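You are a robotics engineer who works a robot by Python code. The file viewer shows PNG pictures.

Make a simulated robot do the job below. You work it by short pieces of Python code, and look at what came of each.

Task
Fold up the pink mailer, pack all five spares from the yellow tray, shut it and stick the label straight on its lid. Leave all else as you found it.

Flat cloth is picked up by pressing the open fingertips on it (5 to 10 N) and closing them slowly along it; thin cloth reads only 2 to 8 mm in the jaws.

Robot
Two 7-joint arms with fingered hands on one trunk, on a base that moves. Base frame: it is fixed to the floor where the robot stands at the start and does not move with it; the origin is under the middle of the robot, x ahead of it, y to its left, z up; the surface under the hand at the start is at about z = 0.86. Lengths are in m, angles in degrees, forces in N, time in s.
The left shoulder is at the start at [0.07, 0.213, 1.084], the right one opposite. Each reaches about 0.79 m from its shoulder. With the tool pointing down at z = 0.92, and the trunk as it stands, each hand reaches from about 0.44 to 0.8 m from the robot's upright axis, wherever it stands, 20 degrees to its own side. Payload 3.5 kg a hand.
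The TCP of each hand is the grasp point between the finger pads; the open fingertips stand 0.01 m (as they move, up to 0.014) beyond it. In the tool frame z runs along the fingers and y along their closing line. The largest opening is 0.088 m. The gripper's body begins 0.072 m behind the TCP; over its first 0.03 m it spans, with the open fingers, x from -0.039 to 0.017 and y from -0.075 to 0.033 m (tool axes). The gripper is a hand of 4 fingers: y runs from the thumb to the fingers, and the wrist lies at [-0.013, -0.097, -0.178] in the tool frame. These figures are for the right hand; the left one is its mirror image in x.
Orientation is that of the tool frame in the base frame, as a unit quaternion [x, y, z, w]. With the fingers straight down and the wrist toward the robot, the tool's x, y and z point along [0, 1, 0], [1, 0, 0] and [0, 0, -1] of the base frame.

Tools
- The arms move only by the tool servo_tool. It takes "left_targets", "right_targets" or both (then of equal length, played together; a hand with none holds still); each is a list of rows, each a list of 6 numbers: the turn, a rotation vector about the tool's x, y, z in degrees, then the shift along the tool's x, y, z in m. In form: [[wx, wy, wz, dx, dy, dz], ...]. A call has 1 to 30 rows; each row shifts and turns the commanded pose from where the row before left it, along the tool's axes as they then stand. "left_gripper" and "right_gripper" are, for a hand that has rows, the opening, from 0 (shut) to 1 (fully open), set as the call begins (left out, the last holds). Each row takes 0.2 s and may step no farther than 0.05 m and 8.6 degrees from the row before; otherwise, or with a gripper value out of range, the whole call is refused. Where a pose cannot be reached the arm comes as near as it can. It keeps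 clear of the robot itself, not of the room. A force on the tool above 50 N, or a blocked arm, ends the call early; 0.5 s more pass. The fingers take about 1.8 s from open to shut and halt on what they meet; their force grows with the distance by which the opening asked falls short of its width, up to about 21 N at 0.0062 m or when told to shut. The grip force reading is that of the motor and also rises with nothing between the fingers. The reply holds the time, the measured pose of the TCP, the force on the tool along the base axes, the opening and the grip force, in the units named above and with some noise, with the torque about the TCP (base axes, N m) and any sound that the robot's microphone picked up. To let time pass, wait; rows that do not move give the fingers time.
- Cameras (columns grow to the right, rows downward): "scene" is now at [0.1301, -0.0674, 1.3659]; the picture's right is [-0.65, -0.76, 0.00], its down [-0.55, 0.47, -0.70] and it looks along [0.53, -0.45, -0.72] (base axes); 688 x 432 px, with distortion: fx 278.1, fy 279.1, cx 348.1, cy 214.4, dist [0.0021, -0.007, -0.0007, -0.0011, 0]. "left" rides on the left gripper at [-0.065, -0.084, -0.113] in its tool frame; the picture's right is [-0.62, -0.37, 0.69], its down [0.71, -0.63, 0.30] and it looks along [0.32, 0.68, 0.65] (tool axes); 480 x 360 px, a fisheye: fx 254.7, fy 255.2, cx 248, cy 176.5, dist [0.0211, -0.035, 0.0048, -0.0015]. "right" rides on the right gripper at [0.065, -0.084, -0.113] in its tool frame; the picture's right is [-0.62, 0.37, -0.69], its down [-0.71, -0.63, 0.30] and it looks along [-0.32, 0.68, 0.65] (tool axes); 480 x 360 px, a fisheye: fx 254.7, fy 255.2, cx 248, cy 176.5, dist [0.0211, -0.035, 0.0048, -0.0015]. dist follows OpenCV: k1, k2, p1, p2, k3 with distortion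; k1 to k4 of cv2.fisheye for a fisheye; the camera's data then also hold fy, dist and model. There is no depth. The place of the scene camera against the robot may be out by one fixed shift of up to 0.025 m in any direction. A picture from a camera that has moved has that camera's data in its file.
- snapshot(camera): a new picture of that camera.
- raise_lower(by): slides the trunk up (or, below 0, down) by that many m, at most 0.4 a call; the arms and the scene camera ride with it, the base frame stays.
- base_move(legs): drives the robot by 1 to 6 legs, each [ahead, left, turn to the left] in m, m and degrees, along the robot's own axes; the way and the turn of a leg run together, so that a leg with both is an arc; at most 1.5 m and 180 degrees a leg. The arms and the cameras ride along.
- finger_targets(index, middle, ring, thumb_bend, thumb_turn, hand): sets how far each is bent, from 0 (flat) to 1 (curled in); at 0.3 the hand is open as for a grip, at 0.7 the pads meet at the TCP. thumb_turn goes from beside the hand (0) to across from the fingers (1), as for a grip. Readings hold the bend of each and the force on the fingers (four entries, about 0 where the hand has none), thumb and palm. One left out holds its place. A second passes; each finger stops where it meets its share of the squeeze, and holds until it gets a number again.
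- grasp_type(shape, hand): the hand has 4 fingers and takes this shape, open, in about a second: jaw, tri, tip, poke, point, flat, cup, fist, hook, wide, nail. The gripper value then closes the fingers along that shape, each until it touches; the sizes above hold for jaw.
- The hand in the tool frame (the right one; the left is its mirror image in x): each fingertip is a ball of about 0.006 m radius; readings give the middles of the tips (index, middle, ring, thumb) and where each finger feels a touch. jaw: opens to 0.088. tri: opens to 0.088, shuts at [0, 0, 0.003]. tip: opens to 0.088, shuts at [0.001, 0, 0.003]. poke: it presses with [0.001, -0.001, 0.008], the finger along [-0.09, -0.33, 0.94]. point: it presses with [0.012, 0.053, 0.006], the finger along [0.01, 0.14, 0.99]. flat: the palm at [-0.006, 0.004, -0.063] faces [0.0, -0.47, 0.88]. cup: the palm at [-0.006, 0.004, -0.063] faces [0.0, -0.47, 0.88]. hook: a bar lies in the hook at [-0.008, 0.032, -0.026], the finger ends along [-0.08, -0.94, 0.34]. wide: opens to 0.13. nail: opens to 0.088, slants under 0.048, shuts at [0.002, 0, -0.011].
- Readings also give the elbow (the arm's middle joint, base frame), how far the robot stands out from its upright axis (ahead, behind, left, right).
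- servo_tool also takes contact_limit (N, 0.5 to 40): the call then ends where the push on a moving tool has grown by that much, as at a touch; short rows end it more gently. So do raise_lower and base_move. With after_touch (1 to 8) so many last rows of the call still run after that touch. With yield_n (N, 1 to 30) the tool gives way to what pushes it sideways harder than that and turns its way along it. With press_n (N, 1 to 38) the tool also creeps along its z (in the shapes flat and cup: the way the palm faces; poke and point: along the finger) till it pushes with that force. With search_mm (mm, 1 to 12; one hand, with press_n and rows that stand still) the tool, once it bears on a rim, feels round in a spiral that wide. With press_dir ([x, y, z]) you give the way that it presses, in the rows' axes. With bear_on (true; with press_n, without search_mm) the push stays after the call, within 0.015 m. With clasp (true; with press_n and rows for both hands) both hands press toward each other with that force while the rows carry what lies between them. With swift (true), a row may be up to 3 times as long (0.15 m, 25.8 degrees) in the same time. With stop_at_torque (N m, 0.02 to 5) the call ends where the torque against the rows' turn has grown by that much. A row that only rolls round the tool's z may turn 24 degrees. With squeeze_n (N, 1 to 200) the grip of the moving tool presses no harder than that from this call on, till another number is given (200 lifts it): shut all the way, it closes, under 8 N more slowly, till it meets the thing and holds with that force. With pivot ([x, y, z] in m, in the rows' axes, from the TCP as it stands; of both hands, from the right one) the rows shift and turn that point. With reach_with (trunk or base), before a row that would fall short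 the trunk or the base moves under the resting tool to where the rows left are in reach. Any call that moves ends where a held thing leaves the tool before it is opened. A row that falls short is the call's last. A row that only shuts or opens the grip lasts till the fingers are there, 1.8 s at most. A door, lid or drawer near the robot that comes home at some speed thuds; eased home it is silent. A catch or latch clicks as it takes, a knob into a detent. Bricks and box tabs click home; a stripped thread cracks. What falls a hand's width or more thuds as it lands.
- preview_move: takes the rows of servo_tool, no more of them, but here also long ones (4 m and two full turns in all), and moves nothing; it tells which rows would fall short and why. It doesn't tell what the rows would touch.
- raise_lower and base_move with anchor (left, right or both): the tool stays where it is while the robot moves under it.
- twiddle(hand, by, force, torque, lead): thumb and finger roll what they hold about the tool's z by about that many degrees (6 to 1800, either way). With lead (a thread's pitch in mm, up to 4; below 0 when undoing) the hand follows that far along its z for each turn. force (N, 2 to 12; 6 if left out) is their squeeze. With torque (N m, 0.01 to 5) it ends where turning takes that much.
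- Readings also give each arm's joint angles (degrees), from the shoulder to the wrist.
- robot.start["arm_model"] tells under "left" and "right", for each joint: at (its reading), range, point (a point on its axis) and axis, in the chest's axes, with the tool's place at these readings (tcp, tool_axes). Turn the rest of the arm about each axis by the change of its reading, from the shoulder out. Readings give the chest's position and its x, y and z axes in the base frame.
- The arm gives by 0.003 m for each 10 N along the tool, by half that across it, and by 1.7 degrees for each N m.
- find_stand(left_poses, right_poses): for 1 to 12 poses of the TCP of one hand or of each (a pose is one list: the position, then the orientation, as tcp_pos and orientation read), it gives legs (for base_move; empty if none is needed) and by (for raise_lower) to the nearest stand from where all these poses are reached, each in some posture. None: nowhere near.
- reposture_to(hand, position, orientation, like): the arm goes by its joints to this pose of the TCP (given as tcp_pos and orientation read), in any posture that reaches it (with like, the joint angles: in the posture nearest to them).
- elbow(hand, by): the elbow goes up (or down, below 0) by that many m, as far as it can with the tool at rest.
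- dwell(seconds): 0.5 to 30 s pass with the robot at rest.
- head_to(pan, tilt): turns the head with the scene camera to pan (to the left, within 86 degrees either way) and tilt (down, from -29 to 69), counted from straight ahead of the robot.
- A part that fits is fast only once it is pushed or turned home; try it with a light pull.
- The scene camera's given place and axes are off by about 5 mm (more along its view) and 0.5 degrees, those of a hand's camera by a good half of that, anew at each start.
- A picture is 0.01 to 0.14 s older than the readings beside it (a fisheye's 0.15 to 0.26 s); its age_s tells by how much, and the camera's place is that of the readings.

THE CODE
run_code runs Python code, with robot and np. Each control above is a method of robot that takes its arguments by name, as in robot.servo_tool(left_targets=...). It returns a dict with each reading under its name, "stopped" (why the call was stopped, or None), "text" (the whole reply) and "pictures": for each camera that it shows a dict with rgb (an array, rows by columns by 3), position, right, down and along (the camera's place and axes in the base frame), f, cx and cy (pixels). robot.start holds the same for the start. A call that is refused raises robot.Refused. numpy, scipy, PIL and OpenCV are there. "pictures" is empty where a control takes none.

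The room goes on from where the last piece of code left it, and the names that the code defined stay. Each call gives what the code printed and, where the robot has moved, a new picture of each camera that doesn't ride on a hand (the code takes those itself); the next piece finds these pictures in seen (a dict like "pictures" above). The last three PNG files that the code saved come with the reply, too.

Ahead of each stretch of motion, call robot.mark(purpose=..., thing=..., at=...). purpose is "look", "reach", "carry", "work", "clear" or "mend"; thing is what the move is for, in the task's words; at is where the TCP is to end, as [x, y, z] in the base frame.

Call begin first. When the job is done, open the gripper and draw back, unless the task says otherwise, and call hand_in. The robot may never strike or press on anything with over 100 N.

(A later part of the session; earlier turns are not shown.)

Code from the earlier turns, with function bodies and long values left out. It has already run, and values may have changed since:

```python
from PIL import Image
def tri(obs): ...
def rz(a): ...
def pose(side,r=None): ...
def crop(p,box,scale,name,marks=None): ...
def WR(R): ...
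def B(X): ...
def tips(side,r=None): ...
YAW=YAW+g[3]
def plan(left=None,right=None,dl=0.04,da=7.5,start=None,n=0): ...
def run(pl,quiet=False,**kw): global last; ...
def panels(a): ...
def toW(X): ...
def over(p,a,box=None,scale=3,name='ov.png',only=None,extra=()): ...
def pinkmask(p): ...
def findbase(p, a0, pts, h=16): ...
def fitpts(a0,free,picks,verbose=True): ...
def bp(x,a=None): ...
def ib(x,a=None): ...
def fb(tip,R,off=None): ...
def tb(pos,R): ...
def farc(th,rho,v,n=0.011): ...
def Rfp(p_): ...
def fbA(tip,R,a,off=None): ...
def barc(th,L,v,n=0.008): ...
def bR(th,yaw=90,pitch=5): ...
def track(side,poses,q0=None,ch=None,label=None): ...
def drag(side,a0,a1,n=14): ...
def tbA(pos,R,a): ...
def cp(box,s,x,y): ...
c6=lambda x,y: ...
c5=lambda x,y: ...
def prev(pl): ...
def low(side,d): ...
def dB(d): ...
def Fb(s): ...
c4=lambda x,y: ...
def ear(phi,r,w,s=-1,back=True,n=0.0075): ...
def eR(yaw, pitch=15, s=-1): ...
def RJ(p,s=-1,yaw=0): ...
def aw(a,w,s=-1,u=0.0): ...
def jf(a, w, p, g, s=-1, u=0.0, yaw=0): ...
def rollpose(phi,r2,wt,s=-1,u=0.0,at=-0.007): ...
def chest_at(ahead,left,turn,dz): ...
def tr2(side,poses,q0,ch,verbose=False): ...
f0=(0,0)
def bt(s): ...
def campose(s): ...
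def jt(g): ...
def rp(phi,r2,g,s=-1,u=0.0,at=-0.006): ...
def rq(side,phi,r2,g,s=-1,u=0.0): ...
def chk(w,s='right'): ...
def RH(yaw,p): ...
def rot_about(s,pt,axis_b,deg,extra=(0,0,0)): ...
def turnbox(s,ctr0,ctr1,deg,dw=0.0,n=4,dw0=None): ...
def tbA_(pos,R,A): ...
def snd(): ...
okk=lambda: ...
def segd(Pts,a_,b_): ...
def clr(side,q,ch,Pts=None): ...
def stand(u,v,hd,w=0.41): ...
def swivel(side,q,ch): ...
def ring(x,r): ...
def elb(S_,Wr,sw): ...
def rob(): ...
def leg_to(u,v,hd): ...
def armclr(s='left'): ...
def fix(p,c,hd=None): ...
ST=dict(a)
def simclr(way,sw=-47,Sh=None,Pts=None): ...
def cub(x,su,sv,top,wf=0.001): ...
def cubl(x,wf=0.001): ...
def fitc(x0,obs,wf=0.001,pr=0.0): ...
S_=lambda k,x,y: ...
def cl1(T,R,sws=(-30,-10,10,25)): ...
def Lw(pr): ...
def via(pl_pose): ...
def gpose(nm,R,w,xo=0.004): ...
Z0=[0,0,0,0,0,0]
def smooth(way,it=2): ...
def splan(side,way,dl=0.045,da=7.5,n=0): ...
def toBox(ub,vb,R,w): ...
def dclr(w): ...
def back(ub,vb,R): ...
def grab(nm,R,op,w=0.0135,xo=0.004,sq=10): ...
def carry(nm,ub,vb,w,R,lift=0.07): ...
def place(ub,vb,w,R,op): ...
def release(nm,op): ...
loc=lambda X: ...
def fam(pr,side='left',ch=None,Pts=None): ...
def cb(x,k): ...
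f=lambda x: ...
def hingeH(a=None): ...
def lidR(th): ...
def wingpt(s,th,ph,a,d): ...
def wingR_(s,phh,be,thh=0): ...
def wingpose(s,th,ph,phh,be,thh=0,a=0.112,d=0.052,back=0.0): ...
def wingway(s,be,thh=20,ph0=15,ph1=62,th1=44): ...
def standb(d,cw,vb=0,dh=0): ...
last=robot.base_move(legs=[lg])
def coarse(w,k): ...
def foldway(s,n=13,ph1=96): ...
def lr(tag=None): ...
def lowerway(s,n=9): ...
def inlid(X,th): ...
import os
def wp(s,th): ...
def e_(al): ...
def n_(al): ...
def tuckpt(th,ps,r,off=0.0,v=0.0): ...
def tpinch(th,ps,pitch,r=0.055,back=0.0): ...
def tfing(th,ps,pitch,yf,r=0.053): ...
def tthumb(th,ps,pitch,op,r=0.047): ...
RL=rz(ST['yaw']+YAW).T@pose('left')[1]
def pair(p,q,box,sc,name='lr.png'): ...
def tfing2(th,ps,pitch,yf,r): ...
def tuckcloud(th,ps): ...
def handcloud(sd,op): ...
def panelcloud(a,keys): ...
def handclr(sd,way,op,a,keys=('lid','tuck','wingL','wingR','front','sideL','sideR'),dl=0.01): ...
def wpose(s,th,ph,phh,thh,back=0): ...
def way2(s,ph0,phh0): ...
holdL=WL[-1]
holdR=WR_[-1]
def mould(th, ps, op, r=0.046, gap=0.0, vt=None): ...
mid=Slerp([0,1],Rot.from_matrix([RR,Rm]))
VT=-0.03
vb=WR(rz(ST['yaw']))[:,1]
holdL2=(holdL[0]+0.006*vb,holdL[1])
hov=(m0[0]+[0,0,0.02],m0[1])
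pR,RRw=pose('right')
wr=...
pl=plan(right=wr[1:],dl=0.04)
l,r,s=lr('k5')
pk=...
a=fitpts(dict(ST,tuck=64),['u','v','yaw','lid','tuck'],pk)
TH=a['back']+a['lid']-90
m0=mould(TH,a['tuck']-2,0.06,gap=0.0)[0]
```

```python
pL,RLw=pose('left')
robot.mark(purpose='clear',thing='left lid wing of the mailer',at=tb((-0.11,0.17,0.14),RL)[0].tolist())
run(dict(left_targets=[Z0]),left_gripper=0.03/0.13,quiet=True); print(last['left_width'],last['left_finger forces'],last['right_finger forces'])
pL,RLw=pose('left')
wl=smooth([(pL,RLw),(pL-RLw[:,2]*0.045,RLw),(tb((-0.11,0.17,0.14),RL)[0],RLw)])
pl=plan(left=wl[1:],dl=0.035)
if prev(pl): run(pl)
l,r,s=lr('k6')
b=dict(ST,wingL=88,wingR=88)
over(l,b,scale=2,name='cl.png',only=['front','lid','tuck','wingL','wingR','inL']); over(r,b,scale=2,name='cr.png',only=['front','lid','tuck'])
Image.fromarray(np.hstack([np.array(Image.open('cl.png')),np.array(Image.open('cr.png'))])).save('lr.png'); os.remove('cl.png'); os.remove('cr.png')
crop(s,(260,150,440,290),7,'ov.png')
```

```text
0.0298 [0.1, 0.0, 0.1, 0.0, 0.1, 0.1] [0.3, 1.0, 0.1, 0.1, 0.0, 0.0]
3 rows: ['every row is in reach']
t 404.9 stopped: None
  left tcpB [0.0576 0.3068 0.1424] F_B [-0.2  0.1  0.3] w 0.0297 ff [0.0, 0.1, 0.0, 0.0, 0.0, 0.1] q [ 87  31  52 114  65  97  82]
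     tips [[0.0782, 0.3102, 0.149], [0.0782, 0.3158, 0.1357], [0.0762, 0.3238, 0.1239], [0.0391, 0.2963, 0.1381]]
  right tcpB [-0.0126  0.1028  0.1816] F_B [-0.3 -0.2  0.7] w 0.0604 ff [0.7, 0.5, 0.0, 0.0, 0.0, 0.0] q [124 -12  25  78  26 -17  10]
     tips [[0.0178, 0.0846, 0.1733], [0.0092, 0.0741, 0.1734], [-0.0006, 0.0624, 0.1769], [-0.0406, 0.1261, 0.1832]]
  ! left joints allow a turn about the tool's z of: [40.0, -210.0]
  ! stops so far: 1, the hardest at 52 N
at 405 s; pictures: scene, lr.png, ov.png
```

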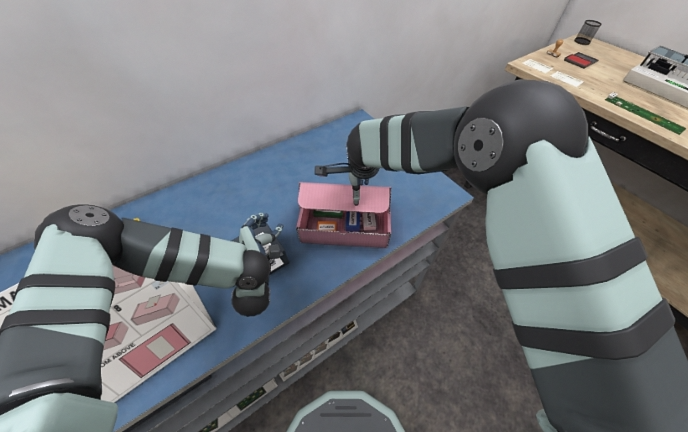

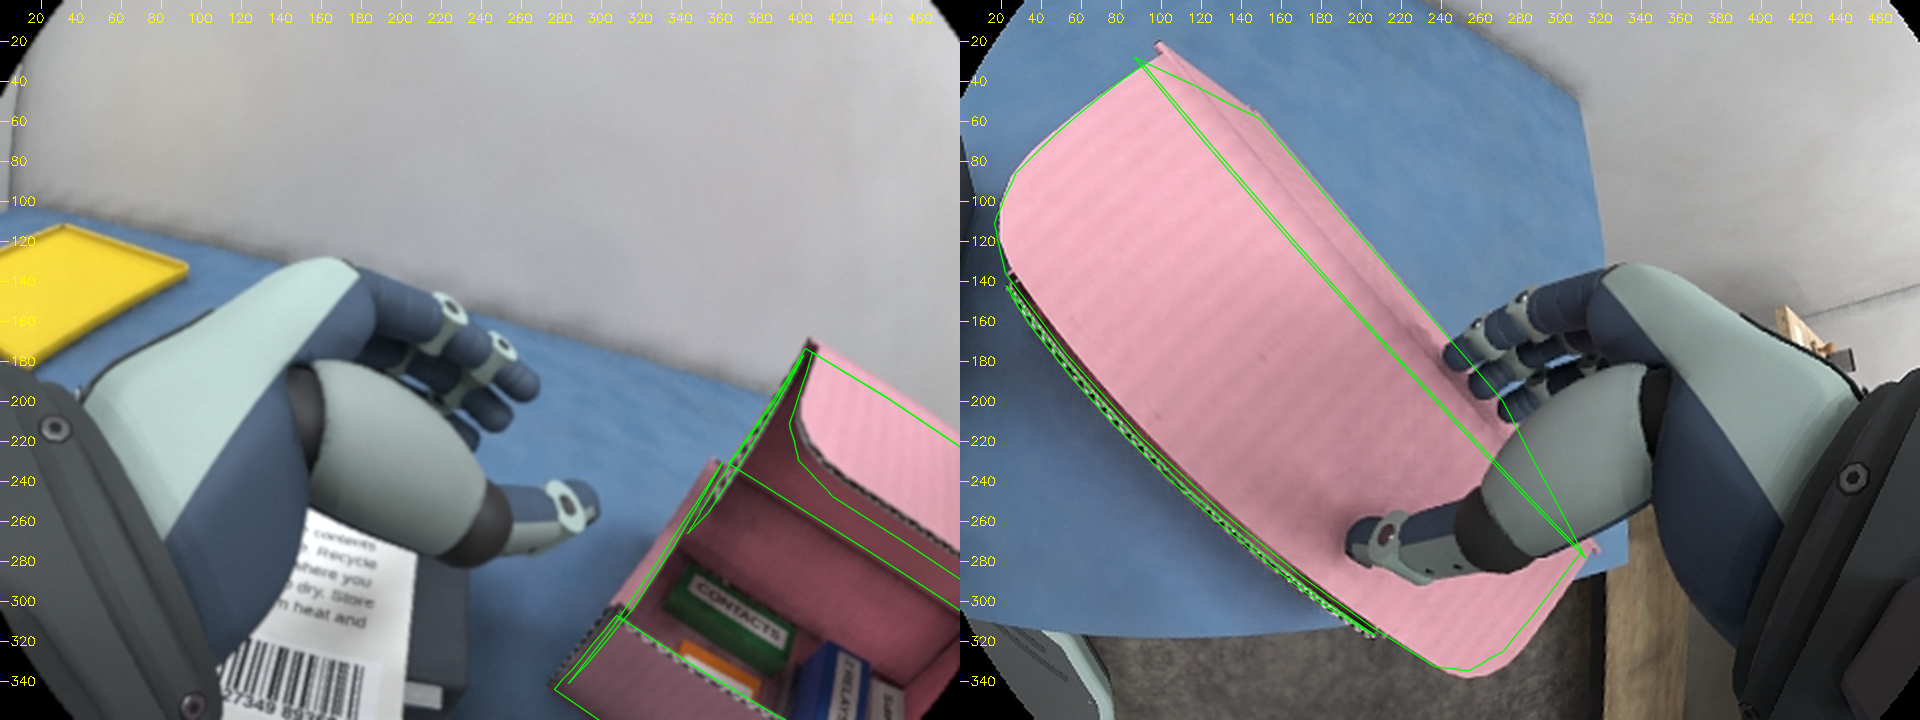

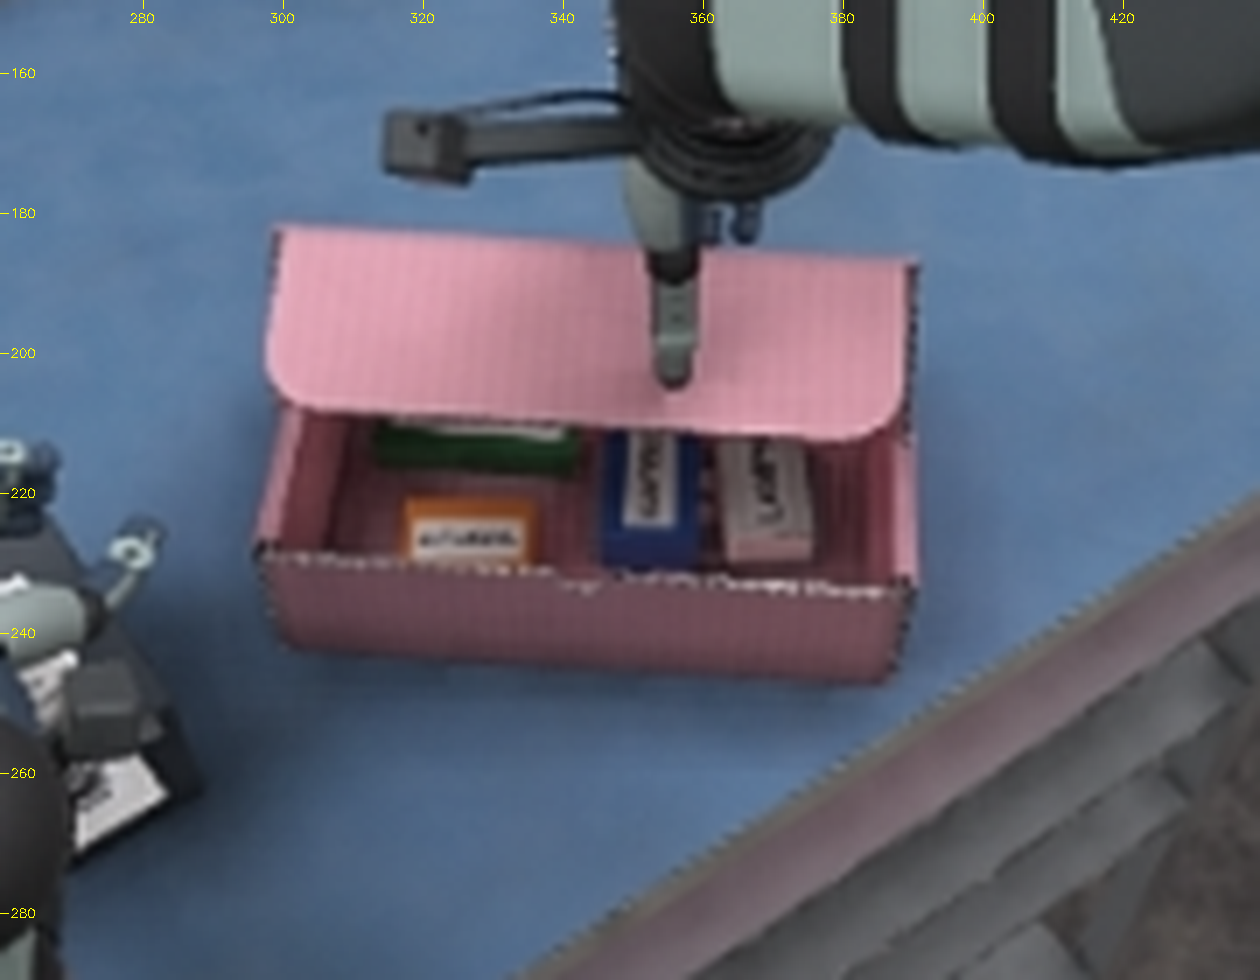

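```python
path=[(45,70,0.049),(46.5,82,0.048),(48,93,0.047),(50,103,0.046),(52,111,0.045),(54.5,115,0.044),(57,116,0.044)]
M1=[mould(th,ps,0.06,r=r_,gap=-0.0005)[0] for th,ps,r_ in path]
pl=plan(right=M1,n=9,start={'right':m0})
robot.mark(purpose='work',thing='tuck flap and lid of the mailer',at=mould(70,112,0.06)[0][0].tolist())
if prev(pl): run(pl)
print(bt('right'),last['right_wrist_torque'])
l,r,s=lr('k7')
b=dict(ST,wingL=88,wingR=88,lid=58.3,tuck=110)
over(l,b,box=(260,160,480,360),scale=4,name='cl.png',only=['front','lid','tuck','wingL']); over(r,b,box=(0,0,360,300),scale=3,name='cr.png',only=['front','lid','tuck'])
crop(s,(260,150,440,290),7,'ov.png')
```

```text
9 rows: ['every row is in reach']
t 407.2 stopped: None
  left tcpB [0.0558 0.3068 0.1415] F_B [ 0.7 -0.4 -0.5] w 0.0297 ff [0.0, 0.1, 0.0, 0.0, 0.0, 0.1] q [ 87  31  51 114  65  97  83]
     tips [[0.0764, 0.3103, 0.1481], [0.0765, 0.3158, 0.1348], [0.0745, 0.3239, 0.123], [0.0373, 0.2964, 0.1372]]
  right tcpB [-0.0042  0.0944  0.132 ] F_B [-1.7  1.4  3.7] w 0.0602 ff [1.9, 1.1, 0.6, 0.1, 3.7, 0.0] q [116 -12  28  86  34  17  14]
     tips [[0.0252, 0.077, 0.1353], [0.0173, 0.0646, 0.1346], [0.0054, 0.0563, 0.1377], [-0.0323, 0.1172, 0.122]]
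  ! right joints allow a turn about the tool's z of: [50.0, -120.0]
  ! stops so far: 1, the hardest at 52 N
[[0.0089, -0.0266, 0.1353], [0.0106, -0.0412, 0.1346], [0.0068, -0.0551, 0.1377], [-0.061, -0.0321, 0.122]] [-0.05, -0.03, 0.0]
at 407 s; pictures: scene, cl.png, cr.png, ov.png
```

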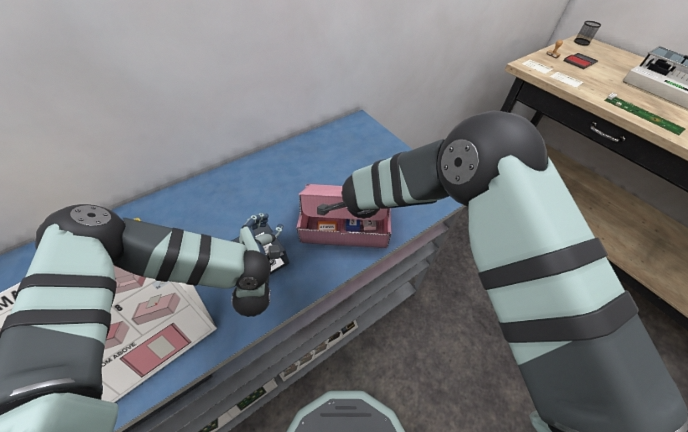

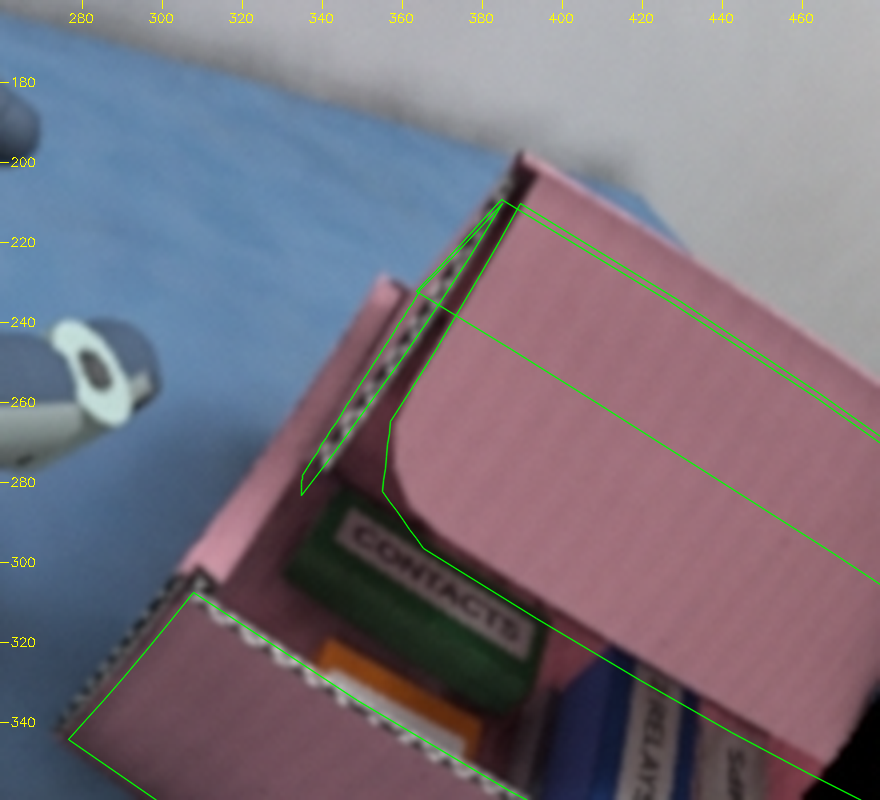

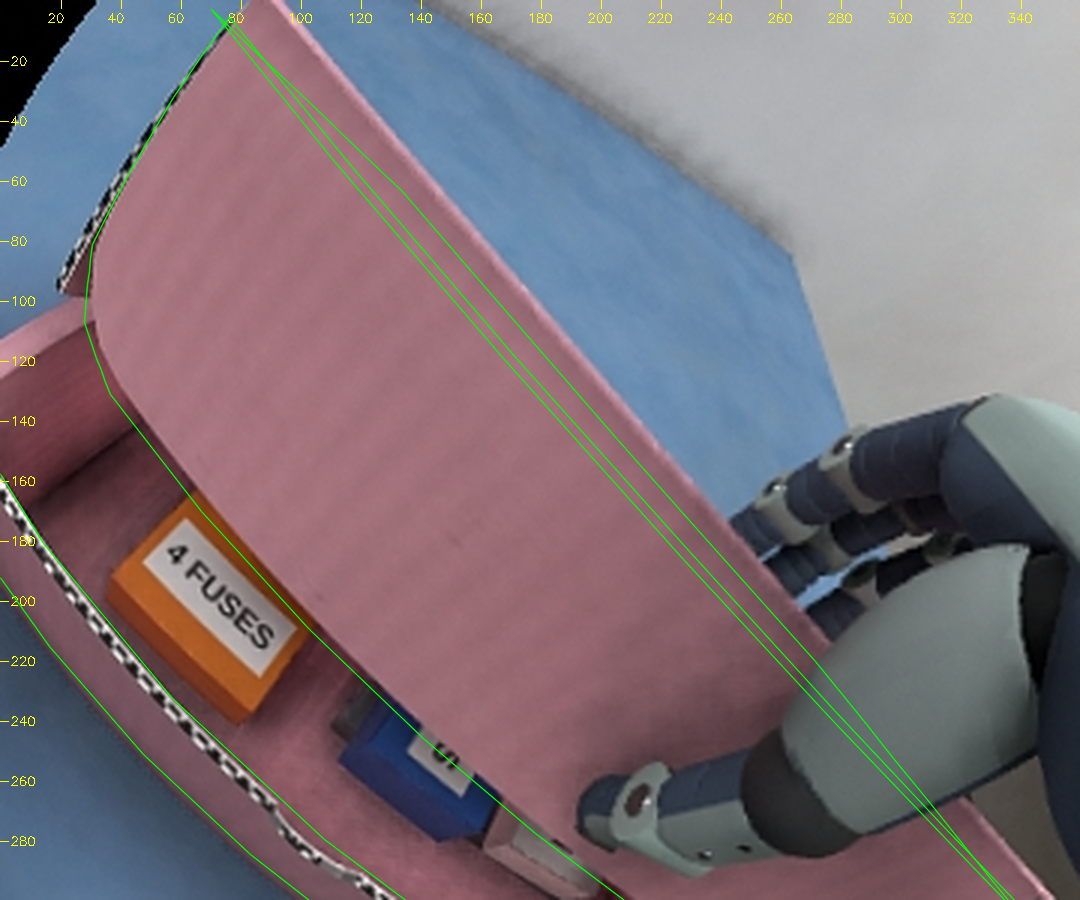

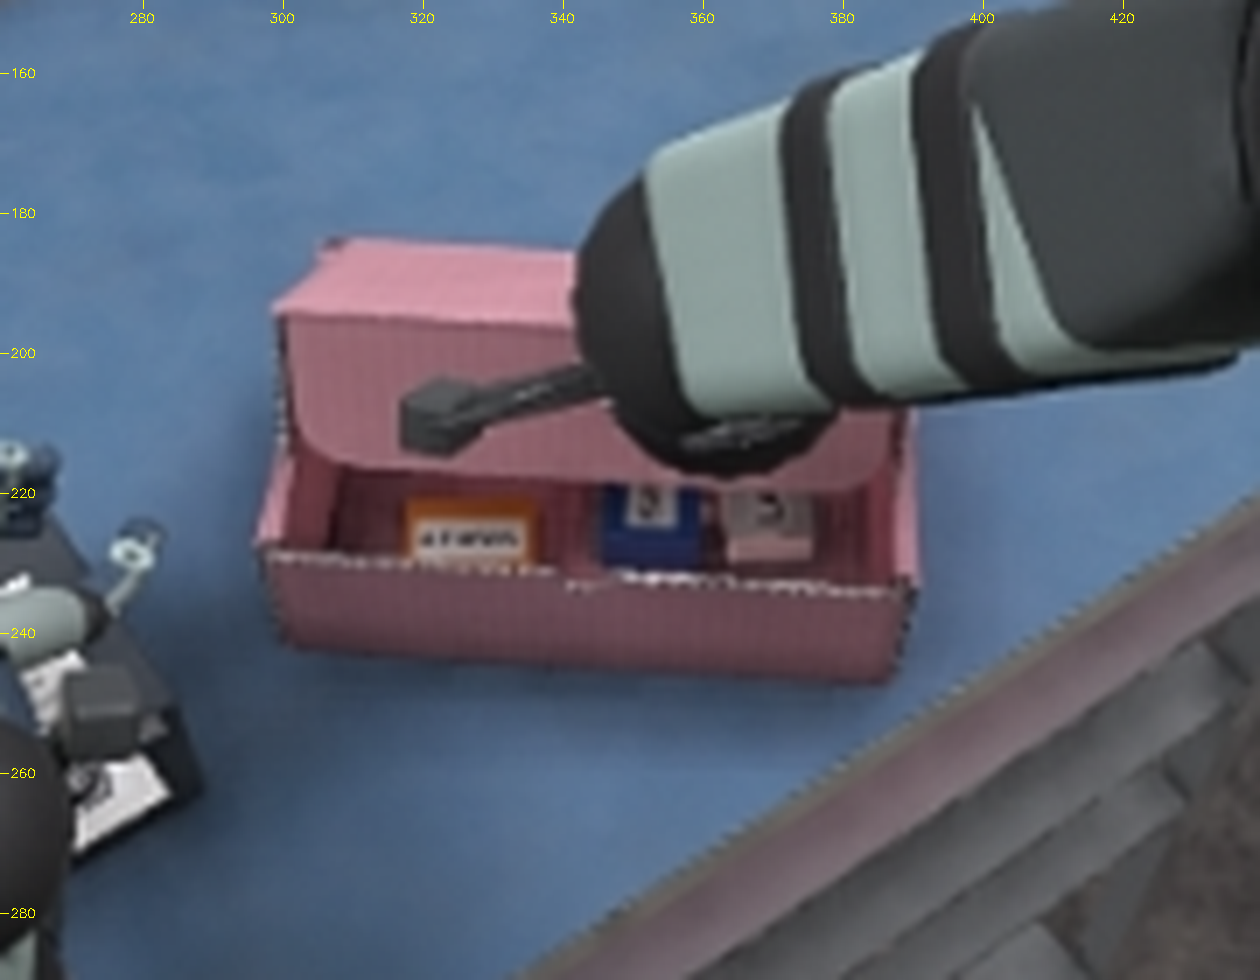

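```python
pk=[(l,k,j,cp((260,160),4,x,y)) for k,j,x,y in [('lid',2,521,155),('tuck',5,408,500),('wingL',5,326,466),('front',2,192,590)]]+[(r,k,j,cp(f0,3,x,y)) for k,j,x,y in [('tuck',4,125,405),('wingL',5,62,290)]]
pk+=[(s,k,j,cp((260,150),7,x,y)) for k,j,x,y in [('lid',2,275,311),('tuck',4,350,467),('tuck',3,840,491),('front',1,908,596),('front',2,266,556),('sideR',0,892,684),('sideL',0,286,648)]]
a=fitpts(dict(ST,wingL=88,wingR=88,lid=55,tuck=108),['u','v','yaw','lid','tuck','wingL'],pk); TH=a['back']+a['lid']-90; print('theta',TH)
old=dict(ST); ST.update(a); pn=panels(a)
tip=ib(pn['tuck'][3:5].mean(0)); fw=ib(pn['front'][1:3].mean(0)); print('tip radius',np.linalg.norm(tip-hingeH()),'wall',np.linalg.norm(fw-hingeH()),tip,fw,bt('right'))
print('finger offset',[(x-hingeH())@n_(TH) for x in ib(B(tips('right')))[:3]])
ST.update(old)
```

```text
{'u': 0.0347, 'v': 0.1028, 'yaw': -39.6363, 'front': 86.8404, 'efL': 90, 'efR': 90, 'back': 87.6757, 'ebL': 90, 'lid': 55.2033, 'ebR': 90, 'wingR': 88, 'sideR': 90, 'inR': 180, 'w': 0.0, 'sideL': 90, 'inL': 180, 'wingL': 87.8914, 'tuck': 109.2729} res [0.8, 1.2, -0.4, -9.6, -1.1, 0.6, 0.7, 0.4, -1.1, -12.3, 0.6, 0.0, 0.5, 0.5, 1.4, -0.1, -1.3, 0.1, 0.5, -0.4, 1.1, 0.2, 0.2, 0.5, 1.5, 0.7]
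theta 52.87900000000002
tip radius 0.14682877118540494 wall 0.16568927976991282 [-0.061   0.      0.1058] [-0.0828 -0.      0.0737] [[0.0092, -0.0259, 0.1353], [0.0109, -0.0405, 0.1346], [0.0071, -0.0545, 0.1377], [-0.0607, -0.0317, 0.122]]
finger offset [np.float64(0.0025110612289080247), np.float64(0.002932551394833282), np.float64(0.0031523439837052515)]
at 407 s; pictures: none, as the robot has not moved
```

```python
path=[(61.5,115,0.043),(66,114,0.041),(70.5,113,0.039),(75,112,0.037)]
M2=[mould(th,ps,0.06,r=r_,gap=-0.0005)[0] for th,ps,r_ in path]
pl=plan(right=M2,n=5,start={'right':M1[-1]})
if prev(pl): run(pl)
print(bt('right'),last['right_wrist_torque'])
l,r,s=lr('k8')
crop(s,(260,150,440,290),7,'ov.png')
```

```text
5 rows: ['every row is in reach']
t 408.8 stopped: None
  left tcpB [0.0564 0.3082 0.1414] F_B [-0.4 -0.4  0.6] w 0.0297 ff [0.0, 0.0, 0.0, 0.0, 0.0, 0.0] q [ 87  31  52 114  65  97  83]
     tips [[0.077, 0.3117, 0.1481], [0.0771, 0.3172, 0.1348], [0.0751, 0.3253, 0.123], [0.0379, 0.2978, 0.137]]
  right tcpB [-0.0142  0.1048  0.0997] F_B [-1.3  0.5  4.5] w 0.062 ff [2.3, 2.8, 1.4, 0.0, 3.5, 0.0] q [106 -11  34  88  47  41  18]
     tips [[0.0147, 0.0868, 0.1108], [0.0071, 0.0759, 0.1112], [-0.0048, 0.0675, 0.113], [-0.0417, 0.1282, 0.0825]]
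  ! right joints allow a turn about the tool's z of: [50.0, -170.0]
  ! stops so far: 1, the hardest at 52 N
[[-0.0054, -0.0256, 0.1108], [-0.0044, -0.0389, 0.1112], [-0.0082, -0.053, 0.113], [-0.0753, -0.0295, 0.0825]] [-0.17, -0.11, -0.03]
at 409 s; pictures: scene, lr.png, ov.png
```

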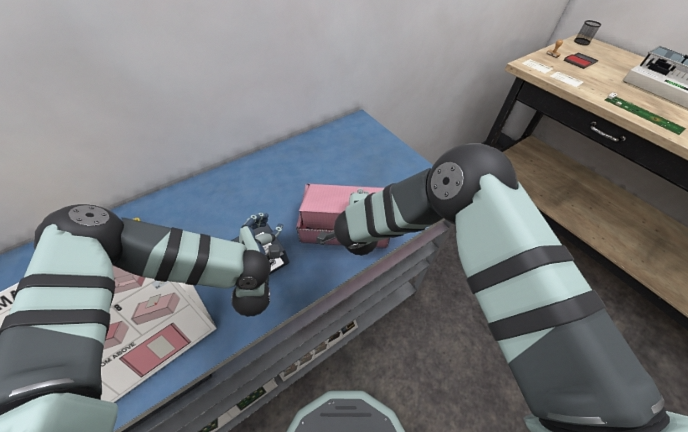

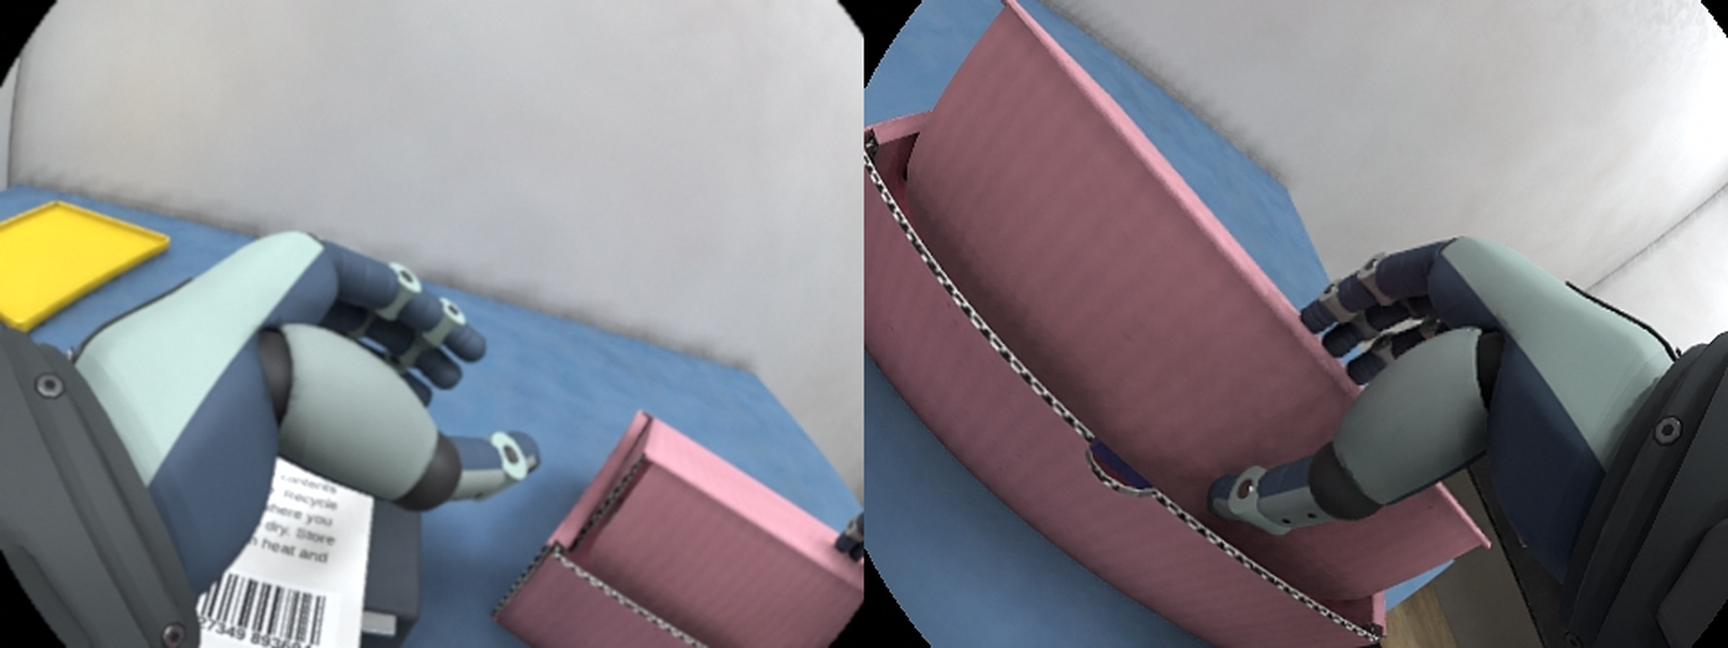

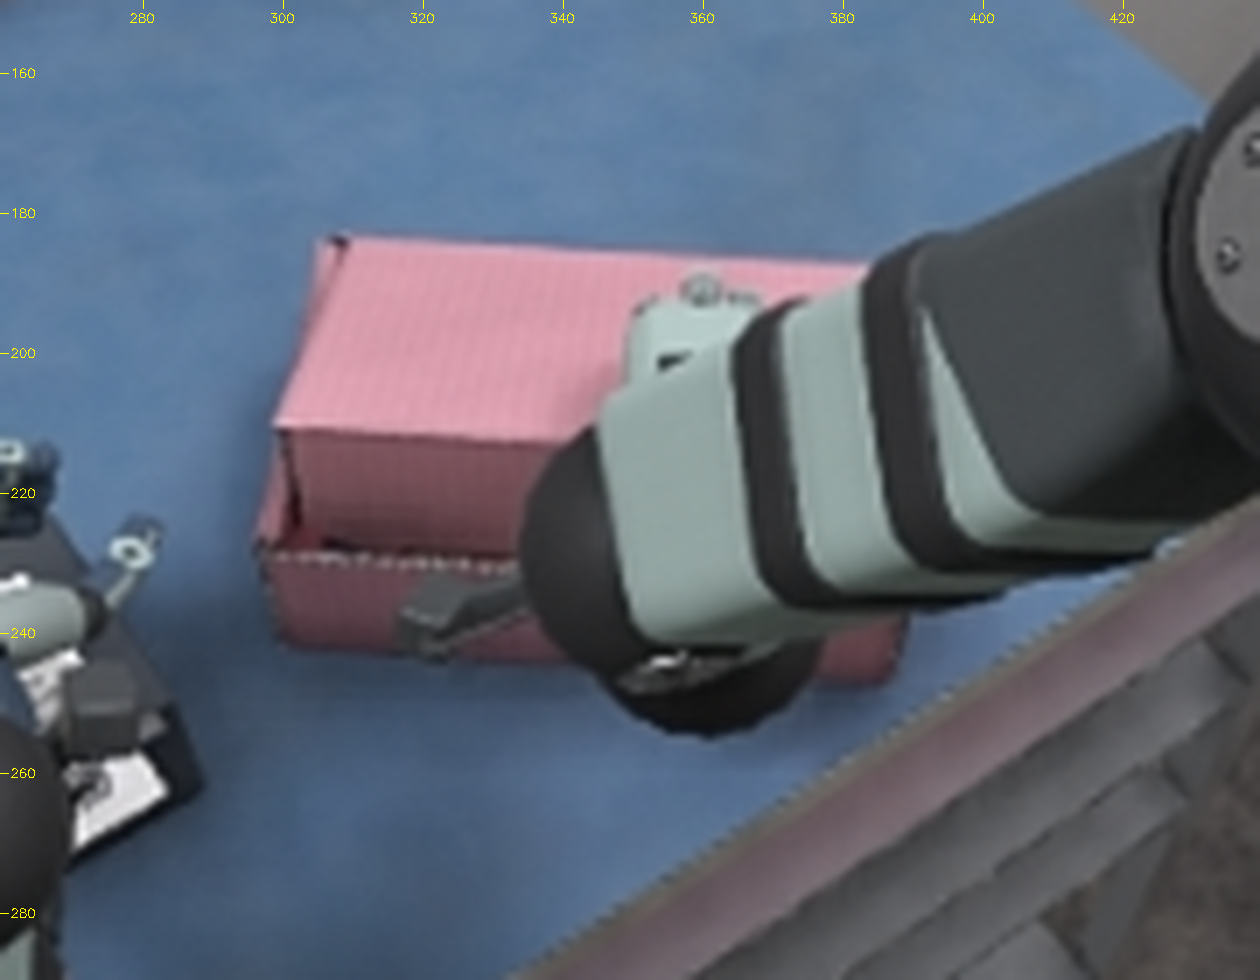

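```python
Rc=rz(ST['yaw']+YAW).T@M2[-1][1]; F0=ib(B(M2[-1][0]+M2[-1][1]@[0,0.036,0.003])); p_0=np.degrees(np.arctan2(-Rc[2,2],Rc[0,2])); print(F0,p_0)
rho=np.linalg.norm((F0-hingeH())[[0,2]]); pol0=np.degrees(np.arctan2(-(F0-hingeH())[0],(F0-hingeH())[2])); print(rho,pol0)
def fing(pol,pitch,rho_=None): R=RH(0,pitch); return tb(hingeH()+(rho_ or rho)*e_(pol)+[0,VT,0]-R@[0,0.036,0.003],R)
M3=[fing(pol,pt) for pol,pt in [(pol0+1,p_0+7),(pol0+2.5,p_0+14),(pol0+5,p_0+21),(pol0+8,p_0+27),(pol0+11.5,p_0+32),(86,p_0+35),(88,p_0+36)]]
print([ib(B(p_+R_@[0,-0.038,0.003])).round(3).tolist() for p_,R_ in M3])
pl=plan(right=M3,n=8,start={'right':M2[-1]})
robot.mark(purpose='work',thing='lid of the mailer',at=M3[-1][0].tolist())
if prev(pl): run(pl)
print(bt('right'),last['right_wrist_torque'])
l,r,s=lr('k9')
crop(s,(260,150,440,290),7,'ov.png')
```

```text
[-0.0044 -0.03    0.1071] 67.21405371235858
0.09245682097287526 70.65792322653934
[[-0.076, -0.03, 0.085], [-0.079, -0.03, 0.092], [-0.081, -0.03, 0.097], [-0.082, -0.03, 0.1], [-0.082, -0.03, 0.101], [-0.082, -0.03, 0.099], [-0.082, -0.03, 0.097]]
8 rows: ['every row is in reach']
t 411.3 stopped: stopped in row 8 (right hand): the held thing left the tool; the commanded pose is now the measured one
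  left tcpB [0.058  0.3066 0.1424] F_B [-0.4  0.8  0.2] w 0.0297 ff [0.0, 0.0, 0.1, 0.1, 0.1, 0.1] q [ 87  31  52 114  65  97  82]
     tips [[0.0786, 0.3101, 0.149], [0.0787, 0.3157, 0.1357], [0.0767, 0.3237, 0.1239], [0.0395, 0.2962, 0.1381]]
  right tcpB [-0.0165  0.1058  0.0951] F_B [-0.5  0.7 -0.2] w 0.0607 ff [0.0, 0.0, 0.0, 0.1, 0.0, 0.1] q [107  -7  36  68  39  -9  -3]
     tips [[0.0137, 0.0866, 0.0843], [0.0037, 0.0771, 0.0853], [-0.0035, 0.0648, 0.0874], [-0.0446, 0.1292, 0.0996]]
  ! right joints allow a turn about the tool's z of: [30.0, -80.0]
  ! stops so far: 1, the hardest at 52 N
  ! stopped in row 8 (right hand): the held thing left the tool; the commanded pose is now the measured one
[[-0.0061, -0.0264, 0.0843], [-0.0078, -0.0401, 0.0853], [-0.0056, -0.0542, 0.0874], [-0.0782, -0.0305, 0.0996]] [0.03, 0.01, -0.01]
at 411 s; pictures: scene, lr.png, ov.png
```

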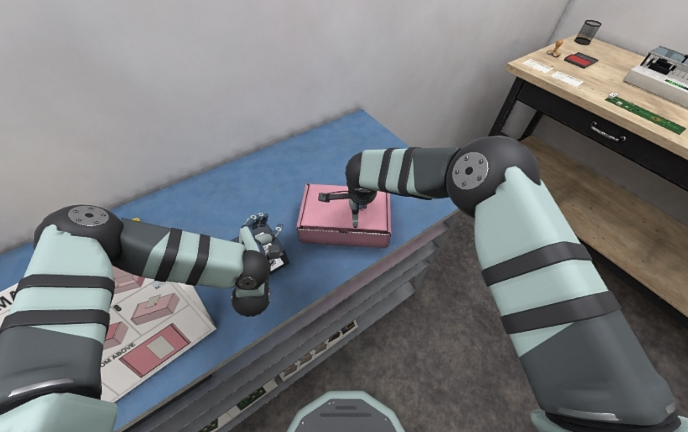

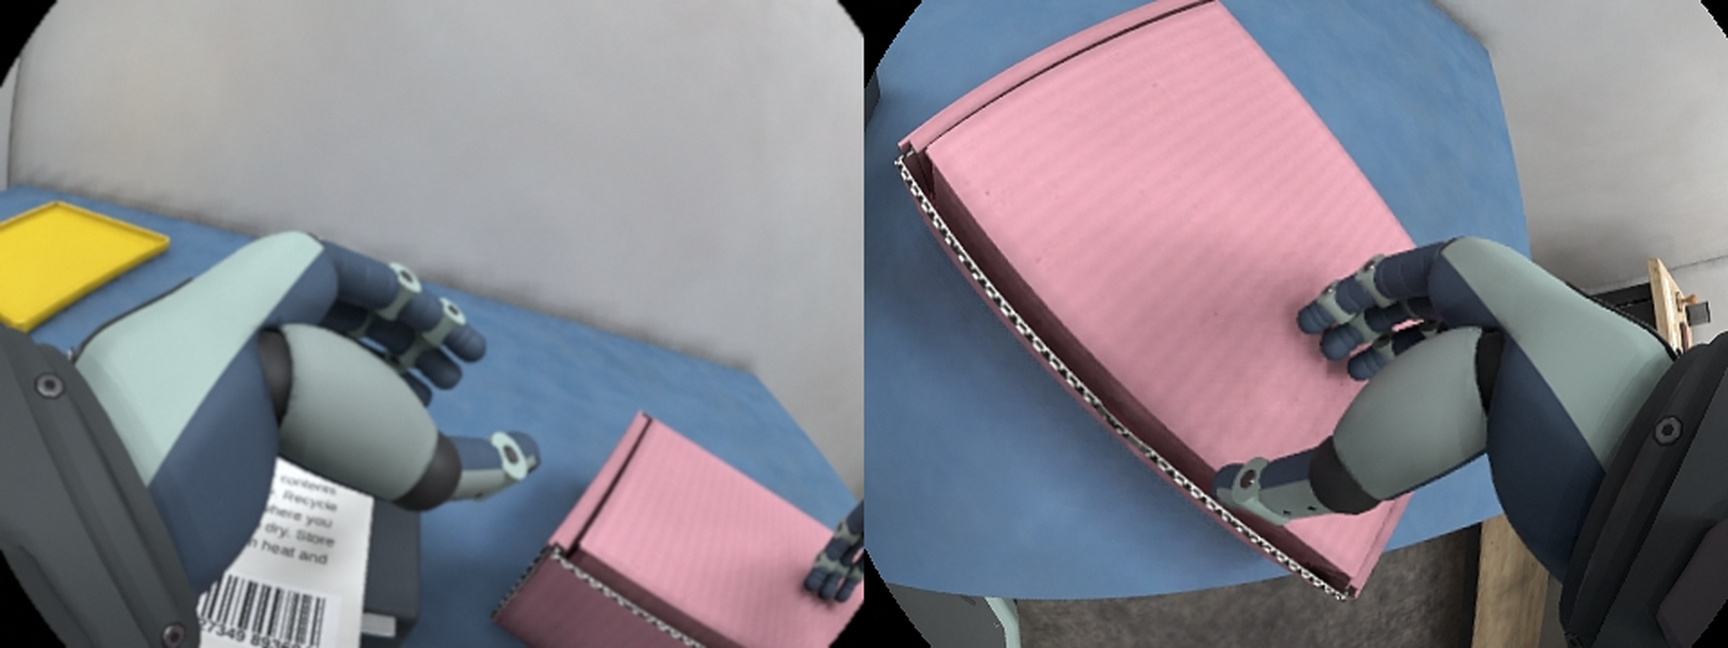

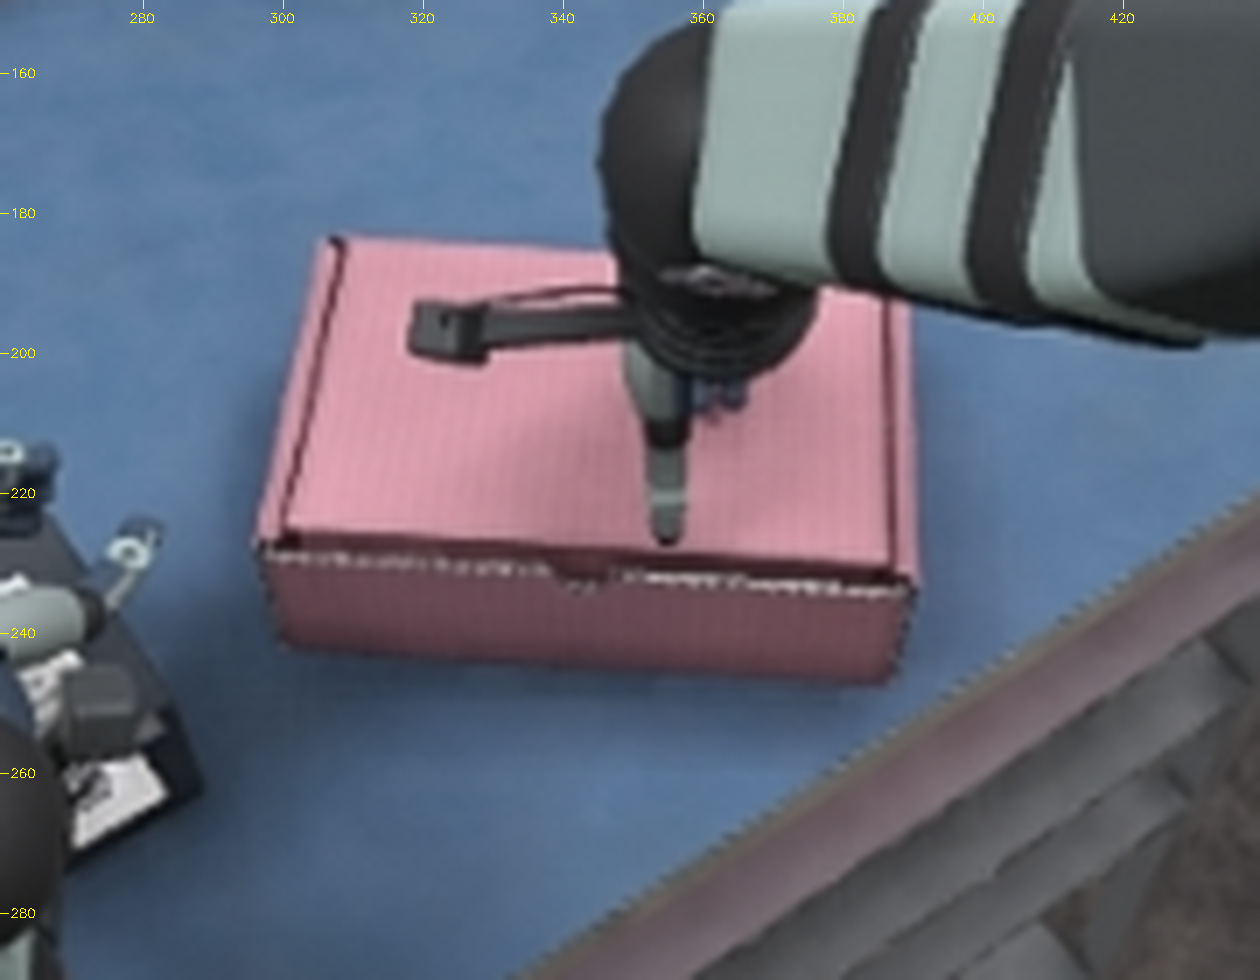

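```python
crop(r,(0,50,120,150),8,'cl.png'); crop(r,(220,260,340,360),8,'cr.png')
Image.fromarray(np.hstack([np.array(Image.open('cl.png')),np.array(Image.open('cr.png'))])).save('p1.png'); os.remove('cl.png'); os.remove('cr.png')
crop(l,(270,210,400,340),8,'p2.png')
```

```text
at 411 s; pictures: p1.png, p2.png
```

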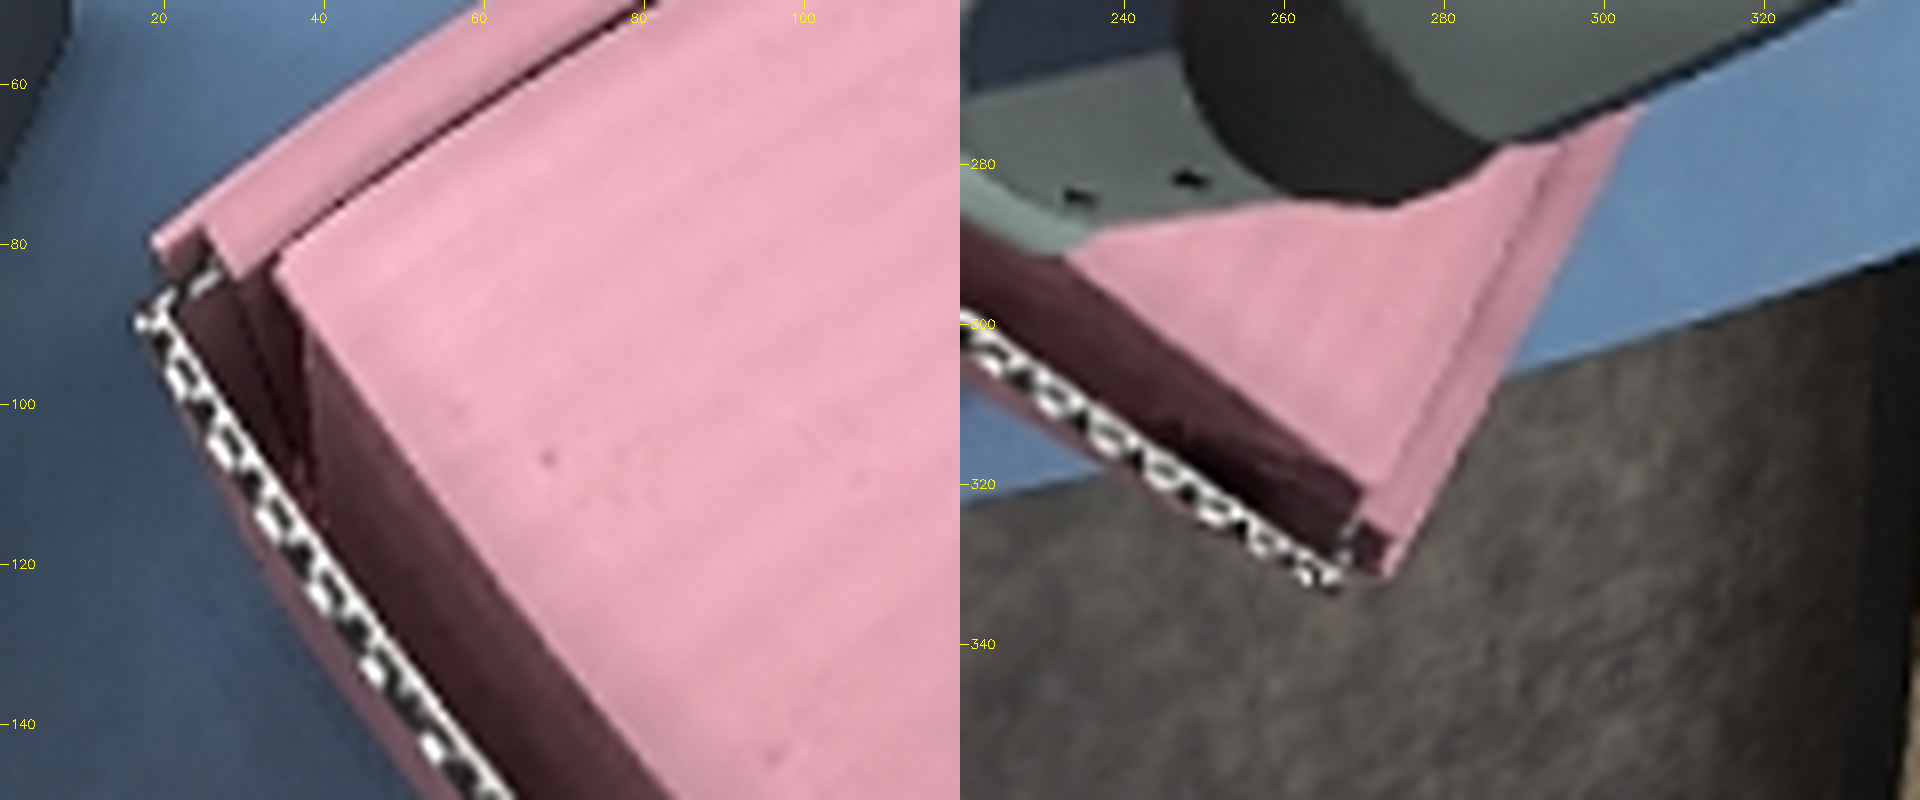

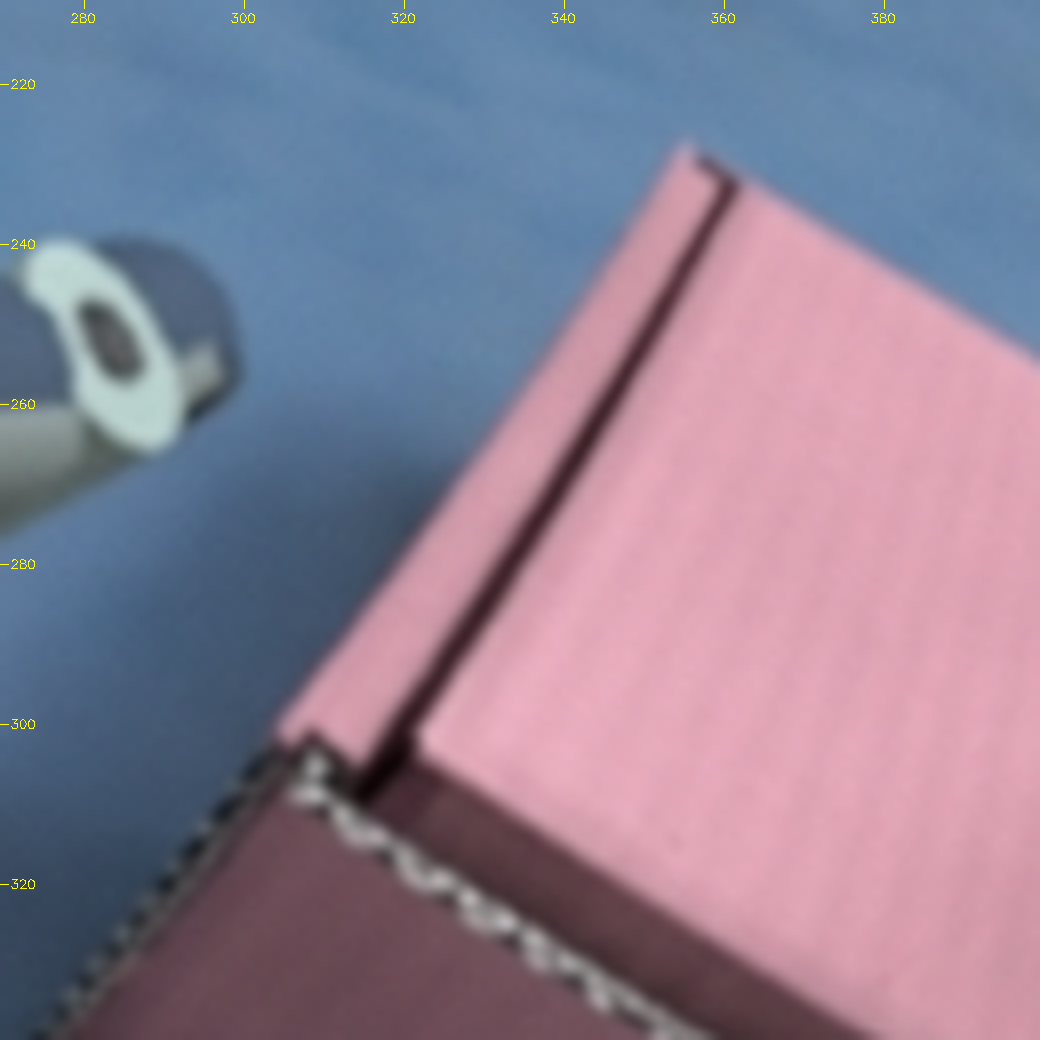

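```python
for nm,a_,b_ in [('lid corner',(275,258),(415,738)),('side wall top',(155,243),(278,728)),('front wall top',(147,320),(303,795)),('strip inner',(236,278),(360,768))]:
    X=tri([(r,cp((0,50),8,*a_)),(l,cp((270,210),8,*b_))]); X0=X[0] if isinstance(X,tuple) else X
    print(nm,ib(B(X0)).round(4),X[1:] if isinstance(X,tuple) else '')
X=tri([(r,cp(f0,1.8,1217-864,0)),(l,cp((270,210),8,742,180))]); print(ib(B(X[0] if isinstance(X,tuple) else X)).round(4))
```

```text
lid corner [-0.0724  0.1161  0.0769] ([array([ 0. , -0.5]), array([0.1, 0.4])],)
side wall top [-0.0789  0.1278  0.0731] ([array([ 0.1, -1.2]), array([0.1, 0.9])],)
front wall top [-0.083   0.1221  0.0722] ([array([ 0. , -0.2]), array([0. , 0.2])],)
strip inner [-0.0753  0.1191  0.0724] ([array([-0. ,  0.3]), array([-0. , -0.2])],)
[0.0903 0.116  0.0694]
at 411 s; pictures: none, as the robot has not moved
```

```python
dn=(pose('right')[1].T@[0,0,-1]).tolist()
run(dict(right_targets=[Z0]*9),press_n=12,press_dir=dn)
print(bt('right'))
l,r,s=lr('k10')
```

```text
t 413.6 stopped: None
  left tcpB [0.0562 0.3072 0.1415] F_B [ 0.4 -0.3 -0.2] w 0.0297 ff [0.1, 0.0, 0.1, 0.0, 0.0, 0.1] q [ 87  31  51 114  66  97  83]
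     tips [[0.0768, 0.3106, 0.1482], [0.0769, 0.3161, 0.1349], [0.0749, 0.3242, 0.123], [0.0378, 0.2967, 0.1372]]
  right tcpB [-0.017   0.1062  0.0877] F_B [-4.   0.7 12.4] w 0.0611 ff [8.5, 4.6, 0.0, 0.0, 0.0, 0.0] q [106  -7  36  67  38  -8  -3]
     tips [[0.0128, 0.0883, 0.0776], [0.0034, 0.0774, 0.0785], [-0.004, 0.0652, 0.0806], [-0.0451, 0.1297, 0.0915]]
  ! right joints allow a turn about the tool's z of: [30.0, -80.0]
  ! stops so far: 1, the hardest at 52 N
[[-0.0079, -0.0257, 0.0776], [-0.0083, -0.0401, 0.0785], [-0.0061, -0.0543, 0.0806], [-0.0789, -0.0305, 0.0915]]
at 414 s; pictures: scene, lr.png
```

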